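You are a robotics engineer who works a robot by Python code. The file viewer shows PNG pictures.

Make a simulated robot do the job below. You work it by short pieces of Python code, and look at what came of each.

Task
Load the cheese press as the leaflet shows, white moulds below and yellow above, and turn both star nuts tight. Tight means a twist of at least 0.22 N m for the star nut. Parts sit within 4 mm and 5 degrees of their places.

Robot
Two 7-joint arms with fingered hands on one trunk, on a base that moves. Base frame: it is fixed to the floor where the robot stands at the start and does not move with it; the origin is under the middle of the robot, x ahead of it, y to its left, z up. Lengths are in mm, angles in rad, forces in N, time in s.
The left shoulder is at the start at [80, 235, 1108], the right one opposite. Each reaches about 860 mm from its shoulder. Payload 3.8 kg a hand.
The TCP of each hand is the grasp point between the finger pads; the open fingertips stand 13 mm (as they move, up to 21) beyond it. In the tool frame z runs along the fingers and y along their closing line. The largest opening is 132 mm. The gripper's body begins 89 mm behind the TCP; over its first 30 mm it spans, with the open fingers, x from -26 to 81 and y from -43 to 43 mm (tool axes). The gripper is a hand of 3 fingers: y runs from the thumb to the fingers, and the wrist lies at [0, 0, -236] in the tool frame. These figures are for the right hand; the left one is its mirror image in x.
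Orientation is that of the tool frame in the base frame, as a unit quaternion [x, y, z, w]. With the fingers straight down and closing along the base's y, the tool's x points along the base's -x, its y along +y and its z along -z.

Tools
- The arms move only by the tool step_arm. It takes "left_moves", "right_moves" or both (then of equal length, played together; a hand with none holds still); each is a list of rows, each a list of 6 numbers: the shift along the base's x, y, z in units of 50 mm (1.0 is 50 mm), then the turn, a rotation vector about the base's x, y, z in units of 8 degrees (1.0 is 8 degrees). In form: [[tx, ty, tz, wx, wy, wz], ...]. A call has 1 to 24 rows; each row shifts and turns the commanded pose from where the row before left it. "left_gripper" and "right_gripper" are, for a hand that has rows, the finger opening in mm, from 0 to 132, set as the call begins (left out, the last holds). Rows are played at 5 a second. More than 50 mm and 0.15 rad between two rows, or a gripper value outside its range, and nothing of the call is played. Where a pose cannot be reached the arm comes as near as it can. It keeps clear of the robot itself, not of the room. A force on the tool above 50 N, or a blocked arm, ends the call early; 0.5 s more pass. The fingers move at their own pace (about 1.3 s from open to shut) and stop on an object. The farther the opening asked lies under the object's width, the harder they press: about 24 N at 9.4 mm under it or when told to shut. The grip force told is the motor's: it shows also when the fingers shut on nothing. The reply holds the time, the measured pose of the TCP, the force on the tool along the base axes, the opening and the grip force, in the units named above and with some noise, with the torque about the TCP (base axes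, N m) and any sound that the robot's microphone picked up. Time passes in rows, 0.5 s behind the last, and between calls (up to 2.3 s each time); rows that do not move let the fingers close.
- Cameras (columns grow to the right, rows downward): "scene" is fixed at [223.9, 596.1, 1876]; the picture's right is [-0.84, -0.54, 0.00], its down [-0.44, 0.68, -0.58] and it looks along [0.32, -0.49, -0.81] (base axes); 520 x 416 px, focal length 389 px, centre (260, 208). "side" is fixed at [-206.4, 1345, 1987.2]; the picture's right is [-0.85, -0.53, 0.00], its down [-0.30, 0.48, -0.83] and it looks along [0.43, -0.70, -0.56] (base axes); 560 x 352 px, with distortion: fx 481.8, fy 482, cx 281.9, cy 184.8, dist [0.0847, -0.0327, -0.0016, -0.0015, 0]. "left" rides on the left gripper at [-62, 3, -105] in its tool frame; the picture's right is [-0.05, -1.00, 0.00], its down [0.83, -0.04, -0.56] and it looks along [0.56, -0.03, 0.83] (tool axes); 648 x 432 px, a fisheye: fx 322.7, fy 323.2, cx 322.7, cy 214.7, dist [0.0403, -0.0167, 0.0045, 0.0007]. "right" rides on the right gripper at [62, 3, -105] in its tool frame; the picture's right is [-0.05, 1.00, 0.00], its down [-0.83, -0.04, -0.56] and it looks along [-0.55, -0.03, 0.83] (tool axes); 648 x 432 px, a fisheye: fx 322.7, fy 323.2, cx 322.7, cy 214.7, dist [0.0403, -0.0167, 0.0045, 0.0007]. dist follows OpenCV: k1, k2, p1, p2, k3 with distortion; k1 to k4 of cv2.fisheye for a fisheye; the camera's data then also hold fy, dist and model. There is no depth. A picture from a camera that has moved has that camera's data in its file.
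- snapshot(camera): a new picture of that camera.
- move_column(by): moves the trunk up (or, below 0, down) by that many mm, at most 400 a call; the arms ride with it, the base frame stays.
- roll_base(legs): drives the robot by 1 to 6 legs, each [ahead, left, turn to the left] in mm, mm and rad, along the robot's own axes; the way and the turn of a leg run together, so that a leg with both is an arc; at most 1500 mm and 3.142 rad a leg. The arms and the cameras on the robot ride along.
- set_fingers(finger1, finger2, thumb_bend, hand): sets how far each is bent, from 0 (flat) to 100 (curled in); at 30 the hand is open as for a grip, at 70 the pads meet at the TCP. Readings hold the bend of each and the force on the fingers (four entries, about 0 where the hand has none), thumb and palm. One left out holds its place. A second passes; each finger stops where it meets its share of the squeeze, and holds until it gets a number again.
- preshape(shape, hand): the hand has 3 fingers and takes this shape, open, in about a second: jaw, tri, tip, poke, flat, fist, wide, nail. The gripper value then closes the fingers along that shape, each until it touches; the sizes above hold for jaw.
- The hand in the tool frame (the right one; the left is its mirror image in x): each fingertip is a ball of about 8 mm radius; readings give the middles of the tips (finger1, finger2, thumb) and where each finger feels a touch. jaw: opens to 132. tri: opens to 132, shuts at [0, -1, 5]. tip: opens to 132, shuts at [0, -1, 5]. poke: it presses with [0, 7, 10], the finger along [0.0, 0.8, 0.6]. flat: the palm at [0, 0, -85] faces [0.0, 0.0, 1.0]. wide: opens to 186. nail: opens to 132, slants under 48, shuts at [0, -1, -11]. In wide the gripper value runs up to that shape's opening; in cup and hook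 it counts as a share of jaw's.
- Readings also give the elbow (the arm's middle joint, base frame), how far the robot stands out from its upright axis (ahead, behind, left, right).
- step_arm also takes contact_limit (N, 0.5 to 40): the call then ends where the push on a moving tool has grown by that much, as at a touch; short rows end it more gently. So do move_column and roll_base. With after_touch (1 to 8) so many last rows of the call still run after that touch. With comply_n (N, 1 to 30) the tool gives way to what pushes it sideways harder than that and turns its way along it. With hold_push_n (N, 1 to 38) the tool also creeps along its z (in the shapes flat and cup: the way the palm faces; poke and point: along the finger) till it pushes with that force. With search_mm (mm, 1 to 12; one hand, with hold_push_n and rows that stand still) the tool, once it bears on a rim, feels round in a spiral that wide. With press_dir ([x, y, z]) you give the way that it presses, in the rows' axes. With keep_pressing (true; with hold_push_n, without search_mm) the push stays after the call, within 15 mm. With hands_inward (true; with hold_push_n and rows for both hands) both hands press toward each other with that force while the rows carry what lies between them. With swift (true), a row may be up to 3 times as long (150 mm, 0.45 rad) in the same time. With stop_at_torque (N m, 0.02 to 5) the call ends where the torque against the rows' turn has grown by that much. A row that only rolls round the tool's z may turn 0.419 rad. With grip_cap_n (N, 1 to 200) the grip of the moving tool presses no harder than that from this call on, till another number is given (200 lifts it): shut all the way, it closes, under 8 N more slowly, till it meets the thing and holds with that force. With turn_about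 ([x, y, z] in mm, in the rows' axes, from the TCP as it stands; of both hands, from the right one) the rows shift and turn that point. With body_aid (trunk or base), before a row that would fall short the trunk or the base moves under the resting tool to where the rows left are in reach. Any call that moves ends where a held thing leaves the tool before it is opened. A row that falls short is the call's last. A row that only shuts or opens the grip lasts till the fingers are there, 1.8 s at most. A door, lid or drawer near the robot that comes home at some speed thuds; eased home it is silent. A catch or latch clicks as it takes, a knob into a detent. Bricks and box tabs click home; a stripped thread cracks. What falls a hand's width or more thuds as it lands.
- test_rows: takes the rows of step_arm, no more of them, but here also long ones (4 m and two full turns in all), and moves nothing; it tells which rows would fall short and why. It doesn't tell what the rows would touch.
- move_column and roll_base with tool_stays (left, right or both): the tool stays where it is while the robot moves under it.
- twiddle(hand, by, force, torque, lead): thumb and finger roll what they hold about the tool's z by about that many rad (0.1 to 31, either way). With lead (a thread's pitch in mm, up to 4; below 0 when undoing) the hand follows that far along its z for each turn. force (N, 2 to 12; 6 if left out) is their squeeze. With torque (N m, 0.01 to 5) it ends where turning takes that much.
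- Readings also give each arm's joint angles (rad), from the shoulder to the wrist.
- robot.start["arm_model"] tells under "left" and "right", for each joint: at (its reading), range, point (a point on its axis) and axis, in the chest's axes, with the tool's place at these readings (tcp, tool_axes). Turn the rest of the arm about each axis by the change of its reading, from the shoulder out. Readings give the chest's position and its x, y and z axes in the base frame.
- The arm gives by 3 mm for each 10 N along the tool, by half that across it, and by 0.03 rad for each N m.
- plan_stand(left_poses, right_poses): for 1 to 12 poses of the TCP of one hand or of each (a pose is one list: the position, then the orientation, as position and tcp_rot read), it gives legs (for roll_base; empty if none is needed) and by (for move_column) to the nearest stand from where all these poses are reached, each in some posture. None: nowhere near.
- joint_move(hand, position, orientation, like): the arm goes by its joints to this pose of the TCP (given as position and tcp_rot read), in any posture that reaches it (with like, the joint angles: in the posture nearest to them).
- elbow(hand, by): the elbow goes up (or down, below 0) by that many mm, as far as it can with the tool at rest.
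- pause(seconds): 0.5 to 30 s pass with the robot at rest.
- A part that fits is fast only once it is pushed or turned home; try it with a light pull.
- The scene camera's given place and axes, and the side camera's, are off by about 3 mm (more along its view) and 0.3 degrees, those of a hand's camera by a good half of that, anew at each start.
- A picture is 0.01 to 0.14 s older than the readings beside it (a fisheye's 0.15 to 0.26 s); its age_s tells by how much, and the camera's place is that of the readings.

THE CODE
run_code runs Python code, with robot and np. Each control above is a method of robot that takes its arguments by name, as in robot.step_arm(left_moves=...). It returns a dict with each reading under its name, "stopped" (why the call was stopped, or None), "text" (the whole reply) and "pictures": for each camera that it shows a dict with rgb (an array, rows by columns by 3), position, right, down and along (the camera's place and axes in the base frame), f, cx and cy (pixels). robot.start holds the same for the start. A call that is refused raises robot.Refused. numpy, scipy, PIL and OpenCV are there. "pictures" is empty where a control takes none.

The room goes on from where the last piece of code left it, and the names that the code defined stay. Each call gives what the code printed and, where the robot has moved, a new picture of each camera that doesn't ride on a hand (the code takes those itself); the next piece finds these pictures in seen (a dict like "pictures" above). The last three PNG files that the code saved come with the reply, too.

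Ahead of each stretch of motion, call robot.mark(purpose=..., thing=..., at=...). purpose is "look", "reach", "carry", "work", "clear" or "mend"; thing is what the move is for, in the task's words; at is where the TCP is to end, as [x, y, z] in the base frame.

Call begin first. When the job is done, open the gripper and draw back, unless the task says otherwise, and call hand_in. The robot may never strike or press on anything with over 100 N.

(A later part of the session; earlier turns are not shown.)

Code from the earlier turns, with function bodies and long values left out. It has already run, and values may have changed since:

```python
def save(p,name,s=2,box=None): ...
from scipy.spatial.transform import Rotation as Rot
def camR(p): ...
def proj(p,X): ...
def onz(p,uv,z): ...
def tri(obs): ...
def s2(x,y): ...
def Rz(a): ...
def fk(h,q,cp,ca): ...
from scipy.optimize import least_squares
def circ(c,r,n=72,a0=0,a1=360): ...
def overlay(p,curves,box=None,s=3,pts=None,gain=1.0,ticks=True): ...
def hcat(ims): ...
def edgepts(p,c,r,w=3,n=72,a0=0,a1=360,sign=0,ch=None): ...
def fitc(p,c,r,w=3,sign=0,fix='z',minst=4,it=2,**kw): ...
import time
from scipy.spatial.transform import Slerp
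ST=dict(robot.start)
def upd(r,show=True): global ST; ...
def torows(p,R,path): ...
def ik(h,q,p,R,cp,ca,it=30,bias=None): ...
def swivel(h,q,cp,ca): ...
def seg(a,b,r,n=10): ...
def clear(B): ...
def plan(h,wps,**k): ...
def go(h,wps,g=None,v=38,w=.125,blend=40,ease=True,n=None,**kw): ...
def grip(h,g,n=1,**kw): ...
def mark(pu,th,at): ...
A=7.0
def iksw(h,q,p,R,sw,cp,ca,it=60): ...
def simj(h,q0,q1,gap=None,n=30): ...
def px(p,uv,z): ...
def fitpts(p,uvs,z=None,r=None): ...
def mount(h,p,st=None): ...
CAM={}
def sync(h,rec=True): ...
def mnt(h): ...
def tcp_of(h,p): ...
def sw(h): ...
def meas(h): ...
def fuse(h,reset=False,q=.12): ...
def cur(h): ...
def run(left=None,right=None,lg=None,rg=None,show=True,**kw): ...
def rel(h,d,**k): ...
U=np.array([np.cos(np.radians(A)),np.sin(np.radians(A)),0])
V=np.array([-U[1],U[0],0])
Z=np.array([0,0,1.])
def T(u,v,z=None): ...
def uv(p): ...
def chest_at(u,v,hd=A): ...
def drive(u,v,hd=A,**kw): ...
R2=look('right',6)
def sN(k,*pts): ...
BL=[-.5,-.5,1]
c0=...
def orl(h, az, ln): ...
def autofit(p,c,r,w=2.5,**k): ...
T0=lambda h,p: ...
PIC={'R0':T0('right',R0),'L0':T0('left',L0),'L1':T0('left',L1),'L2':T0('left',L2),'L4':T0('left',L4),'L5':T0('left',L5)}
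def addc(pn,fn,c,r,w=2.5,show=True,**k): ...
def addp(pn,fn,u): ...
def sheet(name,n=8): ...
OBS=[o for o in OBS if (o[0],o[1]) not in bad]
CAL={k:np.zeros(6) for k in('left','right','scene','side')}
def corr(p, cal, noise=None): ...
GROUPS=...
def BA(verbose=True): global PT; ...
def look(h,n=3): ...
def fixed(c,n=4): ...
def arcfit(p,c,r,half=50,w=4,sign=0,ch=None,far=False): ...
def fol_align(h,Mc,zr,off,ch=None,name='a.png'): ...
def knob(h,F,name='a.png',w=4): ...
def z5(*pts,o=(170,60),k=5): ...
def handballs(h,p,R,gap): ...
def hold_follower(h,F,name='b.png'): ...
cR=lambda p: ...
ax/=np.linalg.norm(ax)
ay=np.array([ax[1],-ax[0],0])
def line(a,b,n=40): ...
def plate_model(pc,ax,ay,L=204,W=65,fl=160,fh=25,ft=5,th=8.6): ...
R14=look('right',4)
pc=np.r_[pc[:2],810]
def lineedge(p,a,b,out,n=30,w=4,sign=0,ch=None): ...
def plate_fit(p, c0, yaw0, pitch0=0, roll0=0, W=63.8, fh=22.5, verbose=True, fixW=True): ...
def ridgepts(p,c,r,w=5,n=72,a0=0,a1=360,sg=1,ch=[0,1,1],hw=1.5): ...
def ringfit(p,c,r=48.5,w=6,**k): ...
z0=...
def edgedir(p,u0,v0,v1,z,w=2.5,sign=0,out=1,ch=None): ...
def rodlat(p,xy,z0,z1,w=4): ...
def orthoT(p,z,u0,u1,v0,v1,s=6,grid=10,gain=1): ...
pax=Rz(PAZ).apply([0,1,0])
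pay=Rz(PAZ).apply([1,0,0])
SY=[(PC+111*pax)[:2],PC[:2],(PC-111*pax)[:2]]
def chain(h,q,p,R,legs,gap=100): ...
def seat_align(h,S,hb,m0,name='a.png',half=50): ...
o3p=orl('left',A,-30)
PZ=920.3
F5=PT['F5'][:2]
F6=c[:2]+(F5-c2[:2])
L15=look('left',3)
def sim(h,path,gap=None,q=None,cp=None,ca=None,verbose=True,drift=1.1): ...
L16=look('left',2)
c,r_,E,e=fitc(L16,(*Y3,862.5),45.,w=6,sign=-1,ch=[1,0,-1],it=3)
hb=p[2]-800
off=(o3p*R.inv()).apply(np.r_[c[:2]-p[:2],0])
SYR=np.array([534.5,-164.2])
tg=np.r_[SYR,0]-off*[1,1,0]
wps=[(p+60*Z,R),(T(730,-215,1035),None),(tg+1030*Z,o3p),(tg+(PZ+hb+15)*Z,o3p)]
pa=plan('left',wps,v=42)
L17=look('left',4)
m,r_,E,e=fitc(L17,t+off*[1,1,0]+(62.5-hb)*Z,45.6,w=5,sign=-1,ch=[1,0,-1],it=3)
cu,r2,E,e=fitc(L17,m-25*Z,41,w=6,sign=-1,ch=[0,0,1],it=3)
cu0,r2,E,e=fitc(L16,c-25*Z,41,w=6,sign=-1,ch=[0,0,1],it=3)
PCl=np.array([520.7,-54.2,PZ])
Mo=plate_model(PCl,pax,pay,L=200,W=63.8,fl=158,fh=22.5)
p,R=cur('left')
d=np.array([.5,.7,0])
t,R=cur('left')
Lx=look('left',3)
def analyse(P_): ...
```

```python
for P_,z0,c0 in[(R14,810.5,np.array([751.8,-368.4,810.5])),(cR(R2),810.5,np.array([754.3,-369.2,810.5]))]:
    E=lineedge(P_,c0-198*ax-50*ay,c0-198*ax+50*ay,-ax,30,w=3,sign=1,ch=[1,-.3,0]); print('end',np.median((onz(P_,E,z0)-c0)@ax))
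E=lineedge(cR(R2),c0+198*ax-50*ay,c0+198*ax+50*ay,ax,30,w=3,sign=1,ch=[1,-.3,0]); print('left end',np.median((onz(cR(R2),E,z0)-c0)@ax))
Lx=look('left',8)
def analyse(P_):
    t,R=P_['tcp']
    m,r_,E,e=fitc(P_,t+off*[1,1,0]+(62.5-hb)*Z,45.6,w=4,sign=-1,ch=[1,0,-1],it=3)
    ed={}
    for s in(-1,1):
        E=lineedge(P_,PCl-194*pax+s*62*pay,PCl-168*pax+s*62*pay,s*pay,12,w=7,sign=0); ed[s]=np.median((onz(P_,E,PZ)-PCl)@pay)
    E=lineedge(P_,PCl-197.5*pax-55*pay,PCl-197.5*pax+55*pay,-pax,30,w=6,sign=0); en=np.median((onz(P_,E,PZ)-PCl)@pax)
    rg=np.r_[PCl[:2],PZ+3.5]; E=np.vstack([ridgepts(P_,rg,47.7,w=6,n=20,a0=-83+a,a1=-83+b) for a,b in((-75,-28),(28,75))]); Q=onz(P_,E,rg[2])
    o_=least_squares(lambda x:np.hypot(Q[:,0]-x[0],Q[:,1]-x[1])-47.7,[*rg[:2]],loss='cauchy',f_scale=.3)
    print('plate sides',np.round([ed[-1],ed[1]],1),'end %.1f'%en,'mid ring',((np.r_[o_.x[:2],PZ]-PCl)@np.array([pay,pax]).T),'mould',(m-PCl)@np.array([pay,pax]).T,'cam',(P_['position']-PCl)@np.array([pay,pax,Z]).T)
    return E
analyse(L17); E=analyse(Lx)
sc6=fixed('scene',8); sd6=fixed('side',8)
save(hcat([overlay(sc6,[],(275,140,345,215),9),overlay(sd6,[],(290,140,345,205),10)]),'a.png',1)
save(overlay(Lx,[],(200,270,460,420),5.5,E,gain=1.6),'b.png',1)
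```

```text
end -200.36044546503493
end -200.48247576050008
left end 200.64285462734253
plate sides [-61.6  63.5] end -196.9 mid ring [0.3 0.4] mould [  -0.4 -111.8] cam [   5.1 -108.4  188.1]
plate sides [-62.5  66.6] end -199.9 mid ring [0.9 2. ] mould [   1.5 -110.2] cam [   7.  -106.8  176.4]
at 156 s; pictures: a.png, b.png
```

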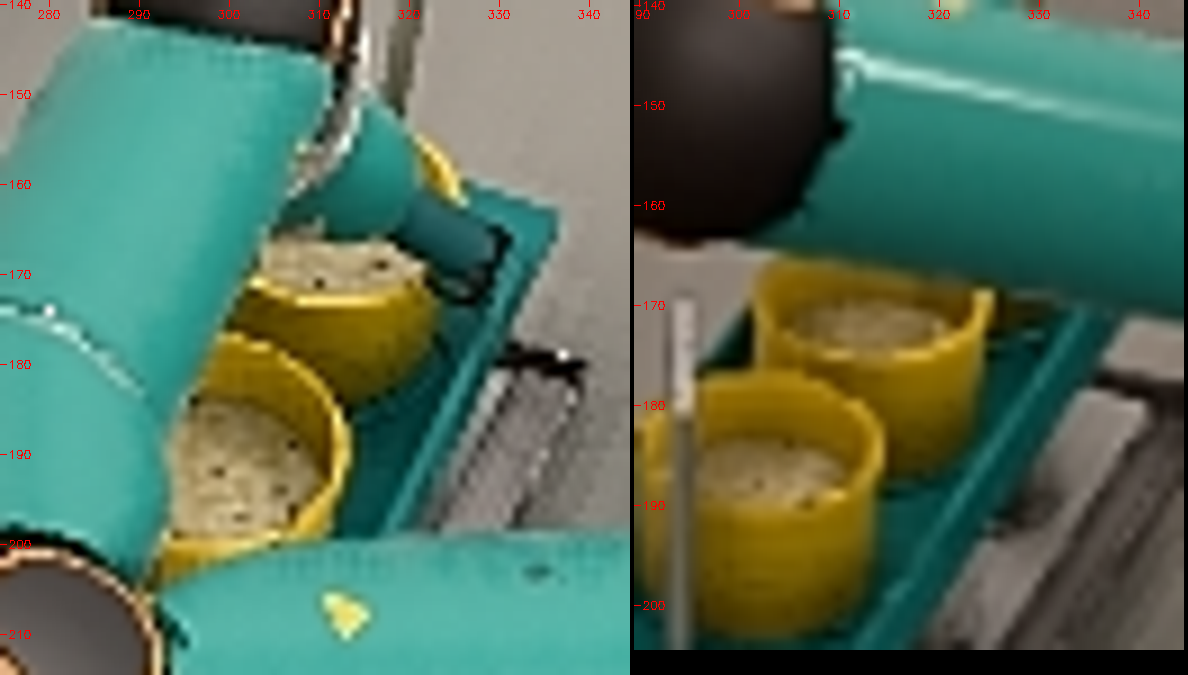

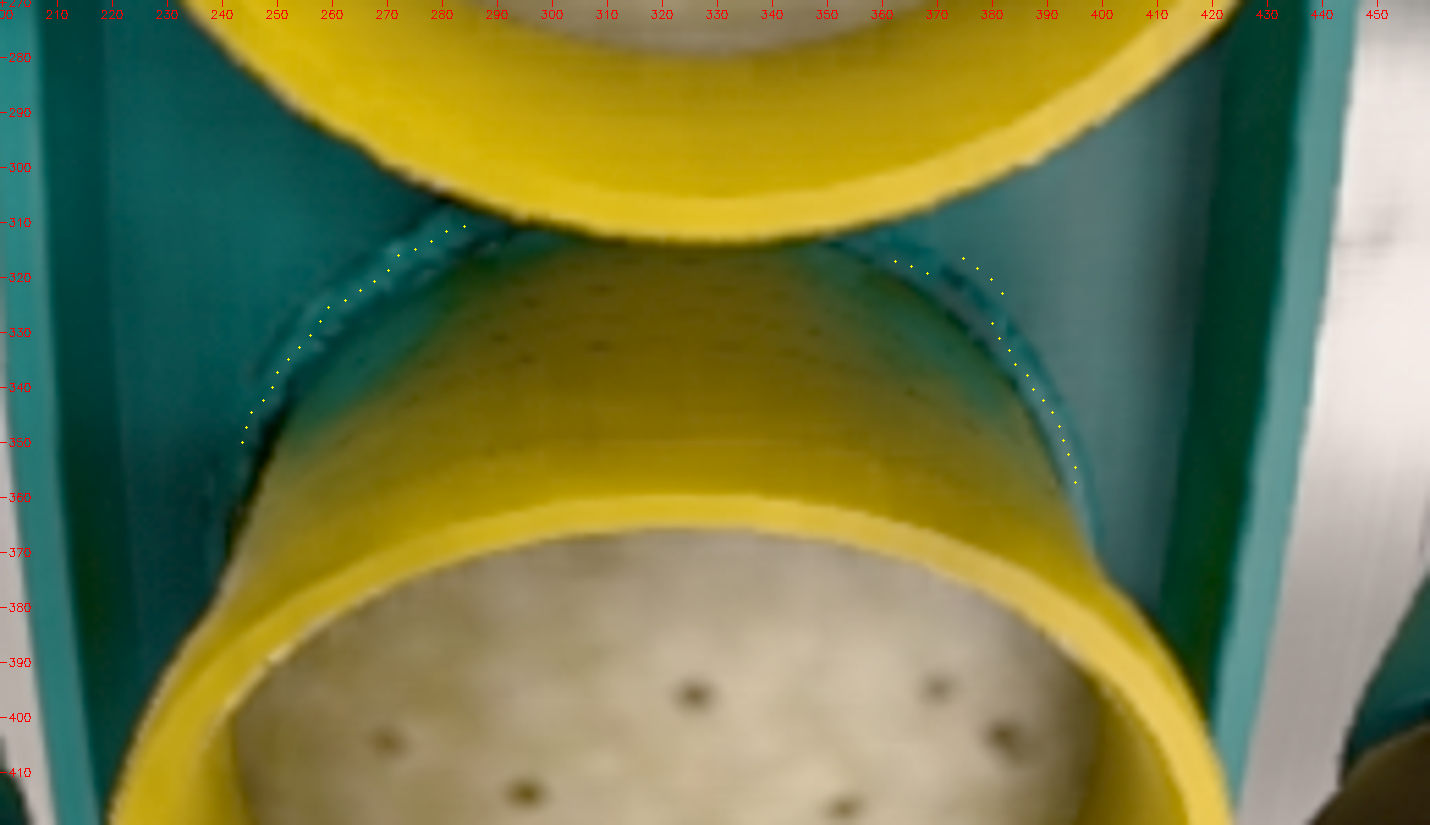

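```python
r=upd(robot.pause(seconds=0.5)); fuse('left'); print(cur('left')[0],tcp_of('left',CAM['left'])[0])
Ly=look('left',8); E=analyse(Ly)
print(np.abs(Ly['flt']-Lx['flt']).mean())
save(hcat([overlay(Lx,[],(200,20,460,120),3),overlay(Ly,[],(200,20,460,120),3)]),'a.png',1)
```

```text
t 156.8 stopped: None
  left [538.2, -159.3, 975.6] z [0.058, -0.499, -0.865] yaz 6.8 F [-0.9, 1.1, -2.8] M [0.01, -0.02, -0.04] gap 78.3 g 16.3 elb [430.8, 235.4, 1243.7] q [2.32, 1.37, -1.65, 2.44, -1.18, 0.8, -1.71]
  right [758.6, -451.5, 999.1] z [0.0, -0.003, -1.0] yaz 4.8 F [0.0, 0.3, 0.3] M [-0.01, -0.01, 0.01] gap 131.7 g 0.0 elb [553.7, -667.0, 1232.3] q [2.26, 1.38, -1.63, 1.71, 1.93, -1.55, 0.83]
  >> left_mean force: [0.0, 0.35, -2.35]
  >> left_touch: [[-11.3, 41.0, 5.3], [9.9, 41.1, 6.3], [-0.8, -45.9, 4.2]]
  >> right_mean force: [-0.27, 0.02, 0.12]
[ 538.2 -159.4  975. ] [ 538.3 -159.6  974.4]
plate sides [-62.5  66.5] end -199.9 mid ring [0.9 1.9] mould [   1.5 -110.3] cam [   7.1 -106.9  176.4]
1.2269974208390488
at 157 s; pictures: scene, side, a.png
```

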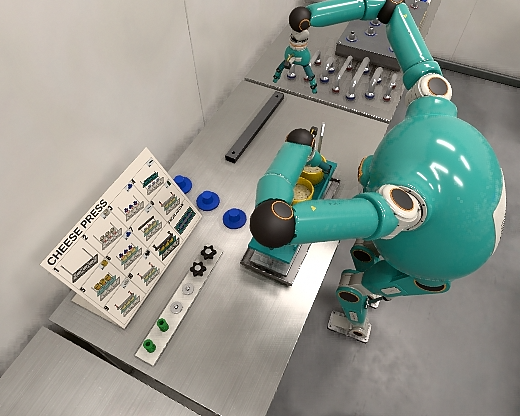

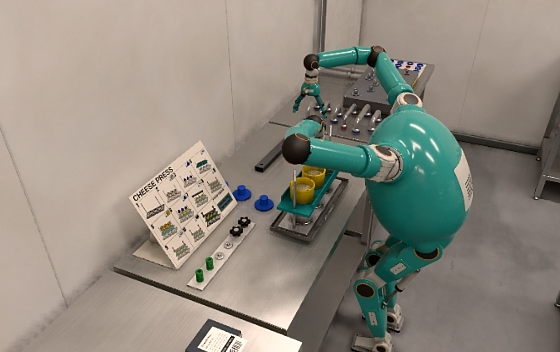

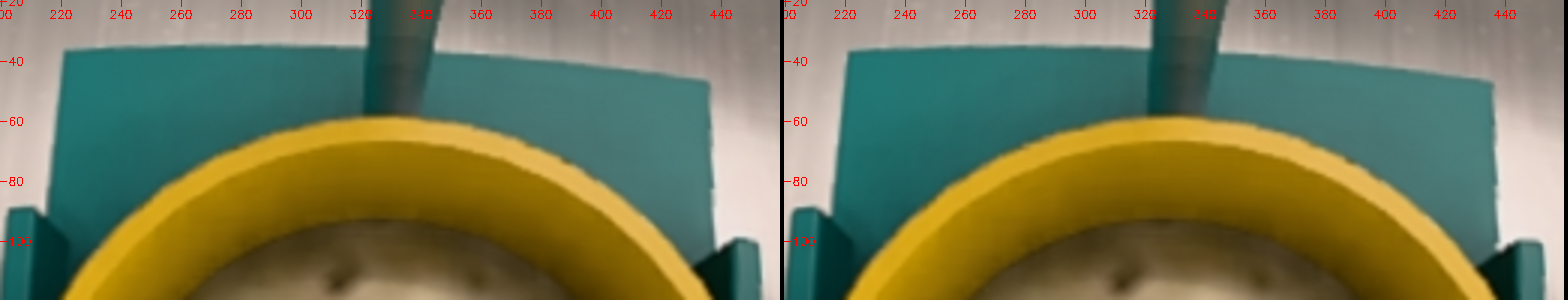

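```python
c15,r_,E,e=fitc(L15,(943.8,-102.6,862.5),44.8,w=2,sign=-1,ch=[1,0,-1]); cu,r2,E,e=fitc(L15,c15-25*Z,39.5,w=4,sign=-1,ch=[0,0,1],it=3); print('free-standing curd-rim',cu-c15)
p,R=cur('left'); d=-.3*U+1.7*V
mark('carry','yellow mould',p+d-3*Z)
r=go('left',[(p+d,R),(p+d-6*Z,R)],v=2,ease=False,blend=.1,contact_limit=3.5)
t,R=cur('left'); print('foot z',t[2]-hb)
Ly=look('left',6); E=analyse(Ly)
```

```text
free-standing curd-rim [  0.5   0.2 -25. ]
t 158.2 stopped: stopped in row 4 (left hand): the force on the tool changed by as much as was asked; the commanded pose now lies on the row's line, as far along as the tool got
  left [538.0, -157.3, 971.6] z [0.059, -0.496, -0.866] yaz 6.9 F [0.7, 0.1, -2.1] M [0.04, 0.0, 0.0] gap 78.2 g 15.9 elb [432.0, 236.9, 1242.6] q [2.31, 1.37, -1.65, 2.44, -1.19, 0.8, -1.71]
  >> left_touch: [[-11.1, 40.9, 4.6], [9.5, 40.9, 5.8], [-0.9, -46.3, 4.4]]
  >> left joints allow a turn about the tool's z of: [1.396, -5.236]
  >> stopped in row 4 (left hand): the force on the tool changed by as much as was asked; the commanded pose now lies on the row's line, as far along as the tool got
  est left [ 537.9 -157.6  971.7] swivel 109 reach 270
foot z 920.4434516803526
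plate sides [-62.6  65.6] end -198.4 mid ring [-0.1  2.9] mould [   1.4 -108.5] cam [   7.  -105.4  173.2]
at 158 s; pictures: scene, side
```

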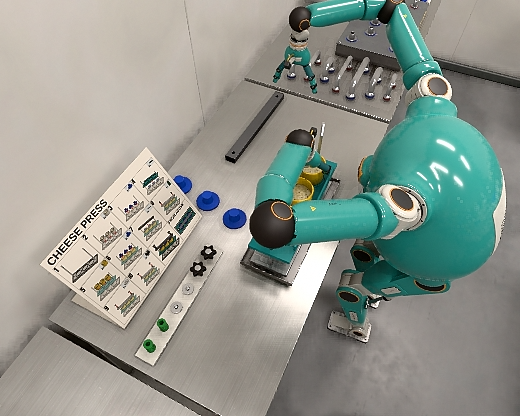

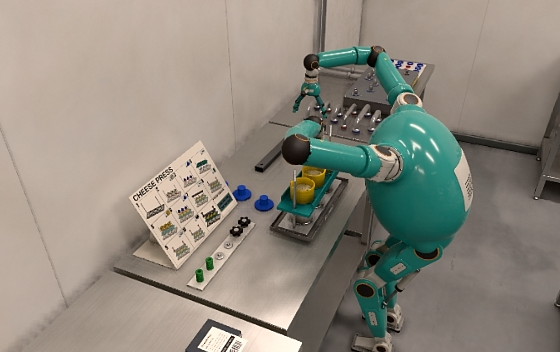

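```python
def mkpath(p0,R0_,wps,v=38,w=0.125,blend=40,ease=True,n=None):
    Ps=[np.array(p0,float)]+[np.array(a[0],float) for a in wps]; Rs=[R0_]+[a[1] for a in wps]
    d=np.r_[0,np.cumsum([np.linalg.norm(b-a)+1e-6 for a,b in zip(Ps,Ps[1:])])]
    if Rs[-1] is None: Rs[-1]=[r for r in Rs if r is not None][-1]
    k=[i for i,r in enumerate(Rs) if r is not None]; sl=Slerp(d[k],Rot.concatenate([Rs[i] for i in k])); Rs=[sl(x) for x in d]
    c=[max(np.linalg.norm(Ps[i+1]-Ps[i])/v,(Rs[i+1]*Rs[i].inv()).magnitude()/w,1e-4) for i in range(len(Ps)-1)]
    s=np.r_[0,np.cumsum(c)]; Ps=np.array(Ps); sl=Slerp(s,Rot.concatenate(Rs))
    lin=lambda x:np.array([np.interp(x,s,Ps[:,j]) for j in range(3)])
    def at(x):
        for i in range(1,len(s)-1):
            b=min(blend/v,c[i-1]/2,c[i]/2)
            if abs(x-s[i])<b:
                t=(x-s[i]+b)/(2*b); return (1-t)**2*lin(s[i]-b)+2*t*(1-t)*Ps[i]+t*t*lin(s[i]+b)
        return lin(x)
    if not ease: N=max(int(np.ceil(s[-1]-1e-6)),n or 1); wt=np.ones(N)
    else:
        tail=[.7,.35,.1,.015] if ease=='soft' else [.8,.35]
        m=max(int(np.ceil(s[-1]-.55-sum(tail))),0,(n or 0)-1-len(tail)); wt=np.r_[.55,np.ones(m),tail]
    x=np.minimum(np.cumsum(wt)/wt.sum()*s[-1],s[-1])
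    return [(at(a),sl(a)) for a in x]
YM=[None,None,None]
m,r_,E,e=fitc(Ly,Ly['tcp'][0]+off*[1,1,0]+(62.5-hb)*Z,45.6,w=4,sign=-1,ch=[1,0,-1],it=3); YM[2]=m[:2].copy(); print(m)
c,r_,E,e=fitc(Ly,(*px(Ly,s2(97,657),846)[:2],846),16.5,w=2); print('F5?',c,r_,F5)
p,R=cur('left'); cp,ca=np.array(ST['chest position']),ST['chest axes']
o6g=orl('left',97,-25); o6p=orl('left',A,-25)
w6=[(p+62*Z,R),(T(720,-200,1020),None),(T(895,-140,915),o6g),((*(F6-8*U[:2]),878),o6g)]
for up in(0,60,85):
    q=ST['left_joint angles']
    if up:
        z0=fk('left',q,cp,ca)[2][3][2]; s_=sw('left')[0]
        while fk('left',q,cp,ca)[2][3][2]<z0+up and s_<170: s_+=2; q=iksw('left',q,p,R,s_,cp,ca)
    print(up,np.round(q,2)); sim('left',mkpath(p,R,w6+[((*F6,837),o6g)],v=45),q=q,gap=48,drift=1.4)
```

```text
[ 535.6 -161.7  982.9]
F5? [800.6  26.  846. ] 16.599905893504253 [809.2  32.5]
0 [ 2.3  1.4 -1.6  2.4 -1.2  0.8 -1.7]
left rows 18 err 0.0 hand {'rodL': 159, 'rodR': 55, 'leaf': 24} arm {'rodL': -13, 'rodR': 181, 'leaf': 86} elbow [ 559.  121. 1114.] swivel 107 reach 277-575 q [1.9, 0.78, -1.6, 0.98, -1.64, 0.98, -0.88]
60 [ 2.7  1.3 -2.1  2.4 -1.   0.6 -1.9]
left rows 18 err 0.0 hand {'rodL': 159, 'rodR': 55, 'leaf': 24} arm {'rodL': 5, 'rodR': 181, 'leaf': 86} elbow [ 561.  112. 1135.] swivel 117 reach 278-575 q [1.99, 0.77, -1.8, 0.98, -1.48, 0.89, -0.88]
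85 [ 2.8  1.2 -2.3  2.4 -0.9  0.5 -2. ]
left rows 18 err 0.0 hand {'rodL': 159, 'rodR': 55, 'leaf': 24} arm {'rodL': 24, 'rodR': 181, 'leaf': 86} elbow [ 564.  100. 1154.] swivel 128 reach 280-575 q [2.07, 0.74, -2.0, 0.98, -1.31, 0.8, -0.9]
at 158 s; pictures: none, as the robot has not moved
```

```python
for n in ['R8','R9','R10','R12','R14','R15','R17','R19','L11','L12','L13','L15','L16','L17','Ly']: PIC[n]=globals()[n]['raw']
STALE={'R3','R5','R7','R9','R10','R12','R14','R17','L1','L2','L5','L7','L9','L11','L12','L13','L14','L15','L17'}
def addu(pn,fn,u,z,r,w=2,**k):
    addc(pn,fn,px(PIC[pn],np.array(u,float),z),r,w=w,**k)
addu('R17','F5',s2(1102,97),846,16.5,1.5); addu('R17','F6',s2(1219,147),846,16.5,1.5); addu('R19','F4',s2(1167,67),846,16.5,3,minst=2)
addu('L9','F4',sN(2.4,(35,195))[0],846,16.5,3,minst=2)
addu('L12','F4',sN(2.4,(255,87))[0],846,16.5,2.5,minst=2); addu('L12','F5',sN(2.4,(27,83))[0],846,16.5,2.5,minst=2)
addu('Ly','F5',s2(89,664),846,16.5,2.5,minst=2); addu('L17','F5',sN(2.4,(130,785))[0],846,16.5,2.5,minst=2)
addu('R0','F6',s2(807,653),846,16.5,1.2,minst=2); addu('R2','F6',sN(2.4,(1155,641))[0],846,16.5,1.2,minst=2)
addu('R8','F3',s2(468,670),846,16.5,2.5,minst=2); addu('R9','F3',sN(2.4,(737,858))[0],846,16.5,1.5,minst=2); addu('R10','F3',s2(643,361),846,16.5,2,minst=2); addu('R12','F1',s2(640,307),846,16.5,2,minst=2)
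for pn,fn,u in [('L15','bL',s2(894,600)),('L17','bL',sN(2.4,(111,311))[0]),('Ly','bL',s2(70,254)),('R9','bL',sN(2.4,(1508,400))[0]),('R19','bL',s2(1183,545)),('R14','bR',sN(2.4,(1111,850))[0]),('R8','bR',s2(1264,578)),('R17','bR',s2(938,664))]:
    addu(pn,fn,u,826,5.7,2,sign=1)
for pn,fn,u in [('R9','pL',sN(2.4,(1300,349))[0]),('R10','pR',s2(1245,400)),('R14','pR',sN(2.4,(793,835))[0])]: addu(pn,fn,u,811,6.3,2,sign=1)
sheet('a.png')
def BA(verbose=True):
    global PT
    fs=sorted({o[1] for o in OBS}); fs=[f for f in fs if sum(o[1]==f for o in OBS)>1]; ob=[o for o in OBS if o[1] in fs]
    pn=sorted({o[0] for o in ob if PIC[o[0]]['hand'] in('left','right')}); ck=list(CAL)
    X0=[tri([(PIC[o[0]],o[2]) for o in ob if o[1]==f])[0] for f in fs]
    x0=np.r_[np.zeros(6*len(ck)+6*len(pn)),np.ravel(X0),16.5,5.7]; k6=np.array([1,1,1,1e-3,1e-3,1e-3])
    def unpack(x):
        c={k:x[6*i:6*i+6]*k6 for i,k in enumerate(ck)}; o=6*len(ck)
        n={k:x[o+6*i:o+6*i+6]*k6 for i,k in enumerate(pn)}; o+=6*len(pn)
        return c,n,{f:x[o+3*i:o+3*i+3] for i,f in enumerate(fs)}
    def cam(k,c,n):
        d=n.get(k); d=None if d is None else np.r_[camR(PIC[k])@d[:3],d[3:]]
        return corr(PIC[k],c[PIC[k]['hand']],d)
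    def res(x,det=False):
        c,n,X=unpack(x); Q={k:cam(k,c,n) for k in {o[0] for o in ob}}; r=[]
        for k,f,u,ar in ob:
            e=proj(Q[k],X[f])[0]-u; r+=list(e/(.4 if ar else .7))
            if ar and f[0]=='F' and k in pn: r.append((ar-x[-2]/np.linalg.norm(X[f]-Q[k]['position']))*322/.4)
            if det and np.abs(e).max()>.9: print('   ',k,f,e)
        for k in ck: r+=list(c[k]/([1.2,1.2,1.2,2e-3,2e-3,2e-3] if k in('left','right') else [2.5,2.5,5,4e-3,4e-3,4e-3]))
        for k in pn: r+=list((n[k]-[0,0,2.5*(k in STALE),0,0,0])/([1.,1.,2.5,2e-3,2e-3,2e-3] if k in STALE else [.7,.7,.7,2e-3,2e-3,2e-3]))
        for g in GROUPS.values():
            z=np.array([X[f][2] for f in fs if g(f)]); r+=list((z-z.mean())/.2) if len(z) else []
        return np.array(r)
    o=least_squares(res,x0,loss='soft_l1',max_nfev=40); c,n,X=unpack(o.x); PT=X
    if verbose:
        res(o.x,True); print('knob r',o.x[-2])
        for k in ck: print(k,c[k][:3],c[k][3:]*1e3)
        print({k:n[k][:3].round(1).tolist() for k in pn})
        for f in fs: print(f,X[f],uv(X[f]))
    return c,n
```

```text
R17 F5 [807.9  33.3 846. ] 16.8 0.19
R17 F6 [929.7  32.  846. ] 16.8 0.19
R19 F4 [688.   41.6 846. ] 16.6 0.10
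L9 F4 [689.   39.2 846. ] 16.8 0.12
L12 F4 [686.6  37.4 846. ] 16.2 0.12
L12 F5 [800.8  27.2 846. ] 16.3 0.12
Ly F5 [808.2  31.4 846. ] 16.9 0.20
L17 F5 [801.3  24.8 846. ] 16.3 0.16
R0 F6 [926.5  26.7 846. ] 16.6 0.39
R2 F6 [928.3  25.6 846. ] 17.2 0.59
R8 F3 [ 536.  -547.9  846. ] 16.9 0.37
R9 F3 [ 535.6 -543.7  846. ] 16.5 0.58
R10 F3 [ 534.4 -552.9  846. ] 16.6 0.18
R12 F1 [ 538.1 -328.9  846. ] 15.9 0.07
L15 bL [ 860.2 -187.1  826. ] 6.4 0.07
L17 bL [ 849.3 -187.6  826. ] 6.0 0.15
Ly bL [ 856.9 -186.   826. ] 6.2 0.17
R9 bL [ 848.5 -182.9  826. ] 6.0 0.22
R19 bL [ 852.1 -185.2  826. ] 5.7 0.23
R14 bR [ 883.9 -539.2  826. ] 5.6 0.23
R8 bR [ 881.8 -542.1  826. ] 5.9 0.37
R17 bR [ 888.  -543.3  826. ] 5.3 0.17
R9 pL [ 731.1 -187.3  811. ] 6.4 0.11
R10 pR [ 772.2 -547.1  811. ] 6.6 0.10
R14 pR [ 768.7 -546.1  811. ] 6.4 0.18
at 158 s; pictures: a.png
```

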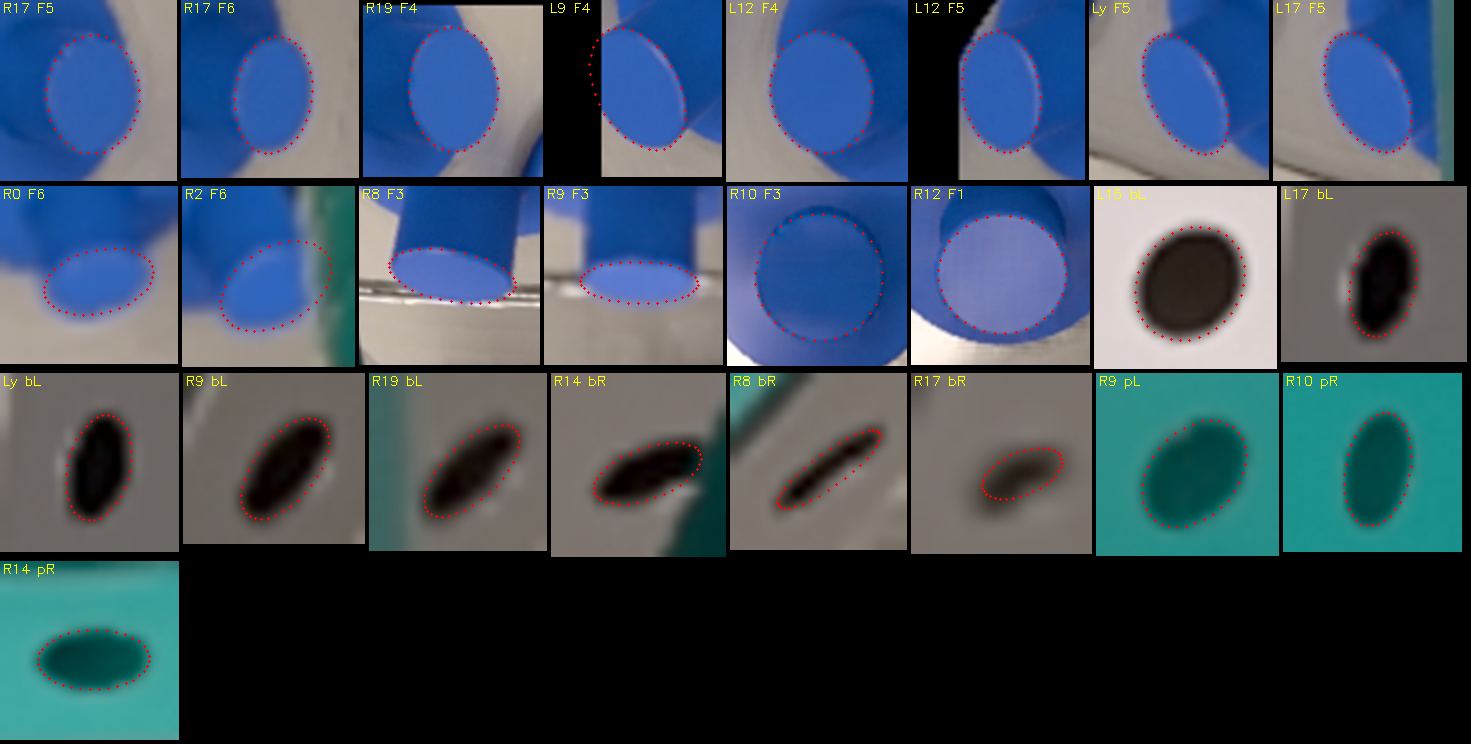

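```python
OBS=[o for o in OBS if (o[0],o[1]) not in {('R2','F6'),('R17','bR')}]
t0=time.time(); c_,n_=BA(); print(time.time()-t0)
```

```text
knob r 16.783554614136882
left [-0.4  0.4  0.7] [-0.5  0.2  0.8]
right [1.5 1.2 1.2] [-0.3  0.2 -0.5]
scene [-0.9 -0.5  1.9] [-2.1 -3.4  3.1]
side [-0.3  0.2 -0.1] [-0.9 -2.1 -0.4]
{'L1': [-0.0, -0.0, 2.5], 'L12': [-0.0, 0.9, 5.2], 'L15': [-0.6, 0.6, 2.5], 'L17': [0.1, 0.2, 5.7], 'L7': [0.0, 0.0, 2.5], 'L9': [0.0, -0.0, 0.2], 'Ly': [-0.2, -0.7, -0.2], 'R0': [0.4, 0.1, 0.1], 'R10': [0.5, -0.1, -0.4], 'R12': [0.6, 0.8, 3.4], 'R14': [0.1, -0.1, 2.1], 'R17': [-0.4, -0.5, -0.5], 'R19': [0.2, 0.3, 0.1], 'R2': [-0.4, 0.1, 0.1], 'R5': [0.1, -0.2, 5.1], 'R7': [-0.4, -0.7, 0.9], 'R8': [-0.1, -0.2, -0.0], 'R9': [-0.2, -0.3, 2.2]}
F1 [ 537.8 -332.1  843.9] [ 493.4 -395.2]
F2 [ 580.2 -449.   844. ] [ 521.2 -516.4]
F3 [ 536.5 -554.6  844. ] [ 464.9 -615.8]
F4 [691.6  41.  844. ] [691.4 -43.6]
F5 [809.3  30.7 843.9] [807.  -68.1]
F6 [931.5  29.6 843.9] [928.1 -84.1]
W2 [397.  374.8 865.3] [439.8 323.6]
bL [ 857.4 -187.6  824. ] [ 828.1 -290.7]
bR [ 889.3 -547.2  824. ] [ 816.  -651.5]
pL [ 733.4 -189.8  812.5] [ 704.8 -277.7]
pR [ 770.6 -548.3  812.6] [ 698.  -638.1]
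rodL [ 499.5  126.3 1086.7] [511.2  64.5]
rodR [ 544.2 -230.3 1086.7] [ 512.1 -294.9]
13.060656309127808
at 158 s; pictures: none, as the robot has not moved
```

```python
CAL.update(c_); KZ=844.0
F4,F5,F6=[PT[k][:2].copy() for k in('F4','F5','F6')]
p,R=cur('left')
mid=T(800,-185,965)
w6=[(p+62*Z,R),(T(690,-205,1020),None),(mid,o6g)]
q=sim('left',mkpath(p,R,w6,v=45),gap=104)
w7=[(T(895,-135,912),o6g),((*(F6-8*U[:2]),880),o6g)]
cp,ca=np.array(ST['chest position']),ST['chest axes']
for s_ in(135,150,160):
    q1=iksw('left',q,mid,o6g,s_,cp,ca); print(fk('left',q1,cp,ca)[2][3],q1.round(2)); sim('left',mkpath(mid,o6g,w7+[((*F6,837),o6g)],v=40),q=q1,gap=48)
mark('clear','yellow mould',p+62*Z)
r=rel('left',(0,0,-1),g=104,ease=False,n=2,show=False); print(ST['left_finger_gap'],ST['left_contact_force'])
mark('reach','follower',(*F6,837))
r=go('left',w6,v=45)
sc7=fixed('scene',6); save(overlay(sc7,[circ((*s,PZ+62.5),45.4) for s in SY],(250,140,345,250),8),'a.png',1)
```

```text
left rows 16 err 0.0 hand {'rodL': 159, 'rodR': 45, 'leaf': 128} arm {'rodL': 67, 'rodR': 180, 'leaf': 288} elbow [ 532.  132. 1223.] swivel 111 reach 277-469 q [2.24, 0.92, -1.65, 1.63, -1.64, 1.21, -0.35]
[ 513.7   87.  1295.8] [ 2.6  0.8 -2.1  1.6 -1.4  0.9 -0.4]
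left rows 8 err 0.0 hand {'rodL': 283, 'rodR': 206, 'leaf': 25} arm {'rodL': 16, 'rodR': 207, 'leaf': 88} elbow [ 563.  106. 1146.] swivel 123 reach 481-574 q [2.04, 0.76, -1.91, 0.99, -1.39, 0.84, -0.88]
[ 501.8   45.4 1328.5] [ 2.7  0.7 -2.4  1.6 -1.1  0.7 -0.5]
left rows 8 err 0.0 hand {'rodL': 283, 'rodR': 206, 'leaf': 25} arm {'rodL': 37, 'rodR': 205, 'leaf': 88} elbow [ 566.   91. 1165.] swivel 135 reach 482-575 q [2.13, 0.72, -2.12, 0.98, -1.2, 0.75, -0.92]
[ 494.2   14.1 1343.3] [ 2.8  0.6 -2.5  1.6 -0.9  0.6 -0.6]
left rows 8 err 0.0 hand {'rodL': 283, 'rodR': 206, 'leaf': 25} arm {'rodL': 49, 'rodR': 203, 'leaf': 88} elbow [ 567.   79. 1175.] swivel 142 reach 483-575 q [2.17, 0.68, -2.26, 0.98, -1.05, 0.69, -0.96]
103.0 [-0.8, -0.5, -0.2]
t 163.4 stopped: None
  left [816.2, -84.7, 965.8] z [0.419, 0.055, -0.906] yaz 97.0 F [-0.2, 0.3, 0.2] M [0.01, -0.01, 0.0] gap 103.0 g 0.1 elb [520.6, 112.1, 1266.0] q [2.43, 0.89, -1.92, 1.63, -1.5, 1.04, -0.35]
  >> left joints allow a turn about the tool's z of: [2.618, -3.316]
  est left [816.3 -85.8 965.6] swivel 124 reach 468
at 163 s; pictures: scene, side, a.png
```

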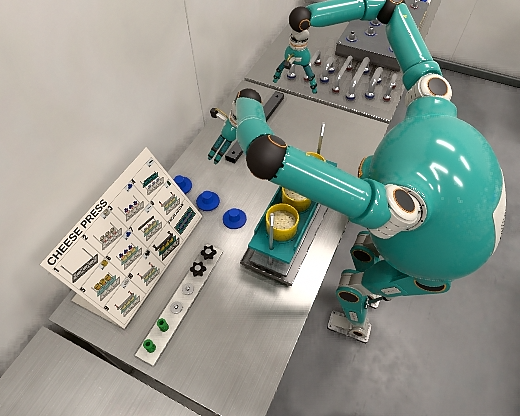

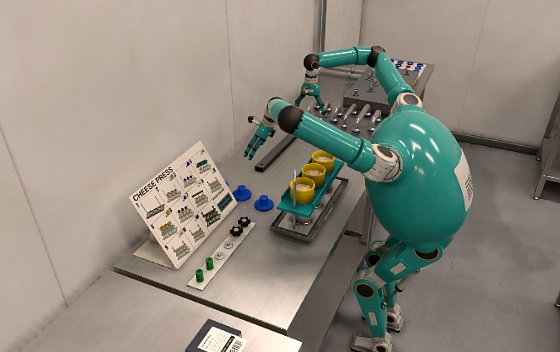

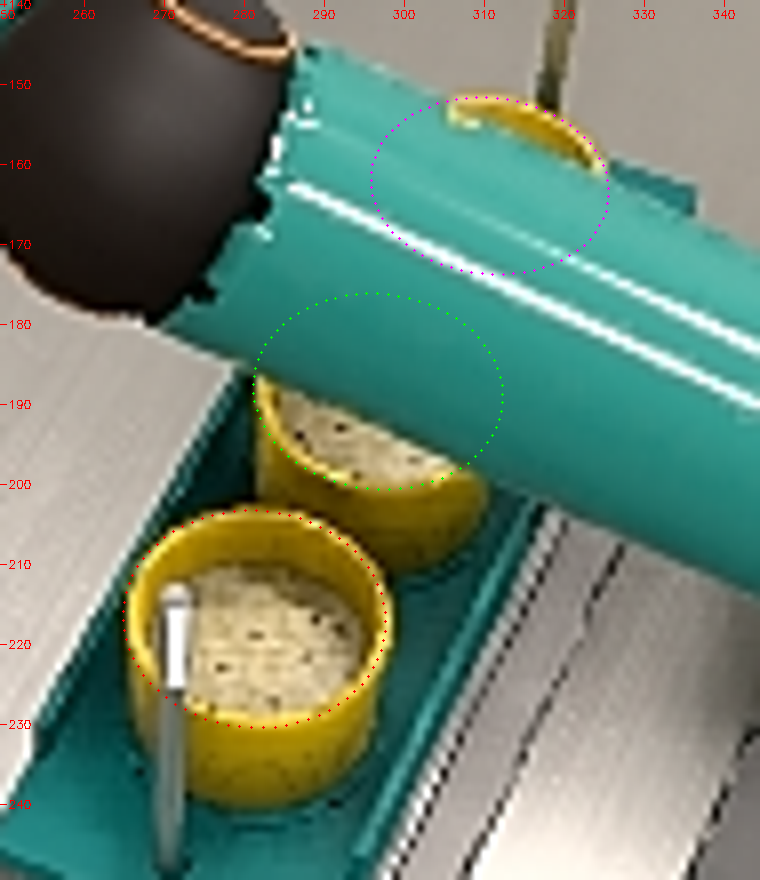

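```python
r=upd(robot.elbow(hand='left',by=65),False); fuse('left'); print(sw('left'),ST['left_elbow'])
pa=plan('left',w7,v=35,ease='soft'); sim('left',pa+[(np.r_[F6,837],o6g)],gap=48)
r=go('left',w7,v=35,g=50,ease='soft'); sim('left',plan('left',[((*F6,837),o6g)]))
def knob(h,F,name='a.png',w=5):
    P_=look(h,3)
    c,r_,E,e=fitc(P_,(*F,KZ),16.8,w=w,minst=2,it=3); d,r2,E2,e2=fitc(P_,(*F,809),39.8,w=6,sign=-1,ch=BL,it=3)
    print('knob',c,round(r_,1),round(e,2),'disc',d,round(r2,1),round(e2,2))
    save(overlay(P_,[circ(c,r_),circ(d,r2)],s=2,gain=1.3),name,1); return c,d,P_
c,d,L18=knob('left',F6)
```

```text
(np.float64(150.39342978382126), np.float64(471.003107334407)) [501.9, 42.3, 1329.3]
left rows 10 err 0.0 hand {'rodL': 283, 'rodR': 205, 'leaf': 21} arm {'rodL': 34, 'rodR': 205, 'leaf': 88} elbow [ 565.   93. 1162.] swivel 133 reach 481-575 q [2.11, 0.72, -2.09, 0.98, -1.23, 0.76, -0.91]
t 166.8 stopped: None
  left [924.2, 28.5, 879.8] z [0.419, 0.053, -0.906] yaz 96.9 F [0.5, -0.1, 0.2] M [-0.05, -0.01, -0.03] gap 50.5 g 0.1 elb [556.9, 97.6, 1196.3] q [2.24, 0.76, -2.17, 1.07, -1.16, 0.78, -0.91]
  >> left joints allow a turn about the tool's z of: [2.094, -4.014]
  est left [923.8  28.3 879.9] swivel 136 reach 564
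left rows 3 err 0.0 hand {'rodL': 302, 'rodR': 333, 'leaf': 26} arm {'rodL': 33, 'rodR': 255, 'leaf': 88} elbow [ 566.   94. 1163.] swivel 133 reach 566-573 q [2.13, 0.73, -2.1, 1.0, -1.22, 0.76, -0.91]
knob [930.8  29.4 844. ] 16.6 0.19 disc [931.1  29.8 809. ] 39.6 0.06
at 167 s; pictures: scene, side, a.png
```

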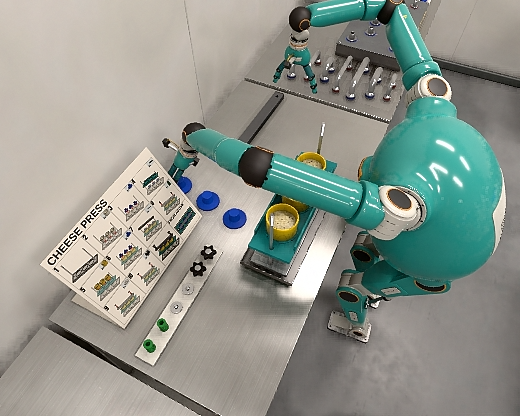

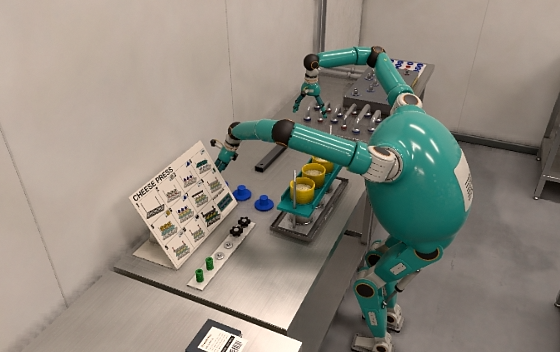

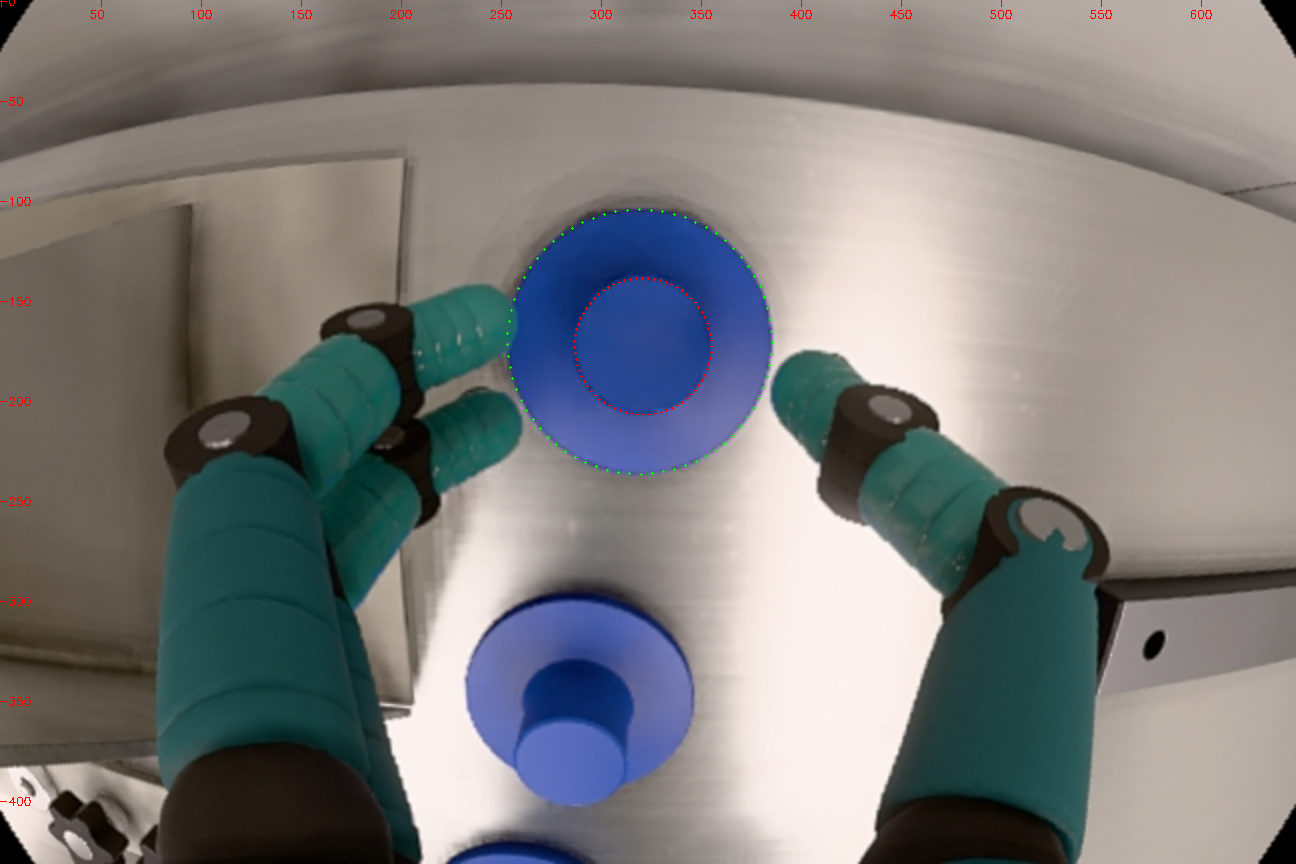

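```python
F=(c[:2]+d[:2])/2; zt=o6g.apply([0,0,1]); tg=np.r_[F,835]-5*zt*[1,1,0]-.8*o6g.apply([0,1,0])
r=go('left',[(tg,o6g)],v=18,show=False)
r=grip('left',0,n=3,grip_cap_n=12); fuse('left')
P_=look('left',2); p,R=cur('left'); hb=p[2]-800
d,r2,E2,e2=fitc(P_,(*F,809),39.8,w=6,sign=-1,ch=BL,it=3); off=(o6p*R.inv()).apply(np.r_[d[:2]-p[:2],0])*[1,1,0]; print('disc',d,r2,e2,off)
RZ=982.9; tg=np.r_[YM[2],0]-off
wps=[(p+30*Z-3*V,R),(T(890,-140,915),R),(T(720,-210,1045),None),(tg+1045*Z,o6p),(tg+(RZ+hb+5)*Z,o6p)]
pa=plan('left',wps,v=44,ease='soft',blend=25); sim('left',pa+[(tg+992*Z,o6p)],gap=28)
if 22<ST['left_finger_gap']<34:
    mark('carry','follower',tg+(RZ+hb-25)*Z)
    r=go('left',wps,v=44,ease='soft',blend=25)
    L19=look('left',4); t,R=cur('left')
    d,r2,E2,e2=fitc(L19,t+off+(9-hb)*Z,39.8,w=6,sign=-1,ch=BL,it=3); print('disc',d,r2,e2,'mould',YM[2])
    save(overlay(L19,[circ((*YM[2],RZ),45.6),circ(d,r2)],(180,50,470,320),s=5,gain=1.3),'a.png',1)
```

```text
t 169.9 stopped: None
  left [928.6, 27.8, 834.5] z [0.419, 0.055, -0.906] yaz 97.0 F [-0.1, 0.0, 0.1] M [-0.01, -0.01, -0.01] gap 29.0 g 8.6 elb [566.0, 88.7, 1166.2] q [2.15, 0.72, -2.16, 1.01, -1.18, 0.73, -0.91]
  >> left_mean force: [0.04, -0.01, 0.18]
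  >> left_touch: [[-9.8, 16.6, 4.0], [8.7, 16.5, 5.4], [0.0, -13.5, 3.7]]
  >> right_mean force: [-0.18, -0.19, -0.05]
  >> left joints allow a turn about the tool's z of: [2.094, -4.014]
disc [930.   30.8 809. ] 39.65765597067569 0.0547221602991641 [ 2.7 -1.1 -0. ]
left rows 20 err 0.0 hand {'rodL': 177, 'rodR': 44, 'leaf': 36} arm {'rodL': 45, 'rodR': 166, 'leaf': 101} elbow [ 444.  225. 1246.] swivel 107 reach 279-569 q [2.32, 1.32, -1.5, 2.41, -1.14, 0.96, -1.63]
t 174.1 stopped: None
  left [531.7, -158.7, 1022.4] z [0.045, -0.422, -0.906] yaz 7.2 F [-0.5, -0.3, -0.5] M [-0.03, 0.02, -0.02] gap 27.8 g 12.5 elb [416.9, 214.8, 1292.7] q [2.61, 1.33, -1.76, 2.36, -0.96, 0.9, -1.76]
  >> left_touch: [[-9.9, 16.8, 3.5], [9.4, 16.8, 5.9], [-0.8, -13.8, 3.3]]
  >> left joints allow a turn about the tool's z of: [1.396, -4.887]
  est left [ 532.6 -160.  1022.3] swivel 114 reach 291
disc [ 534.9 -162.1  997. ] 39.62859671372368 0.05171384679495716 mould [ 535.6 -161.7]
at 174 s; pictures: scene, side, a.png
```

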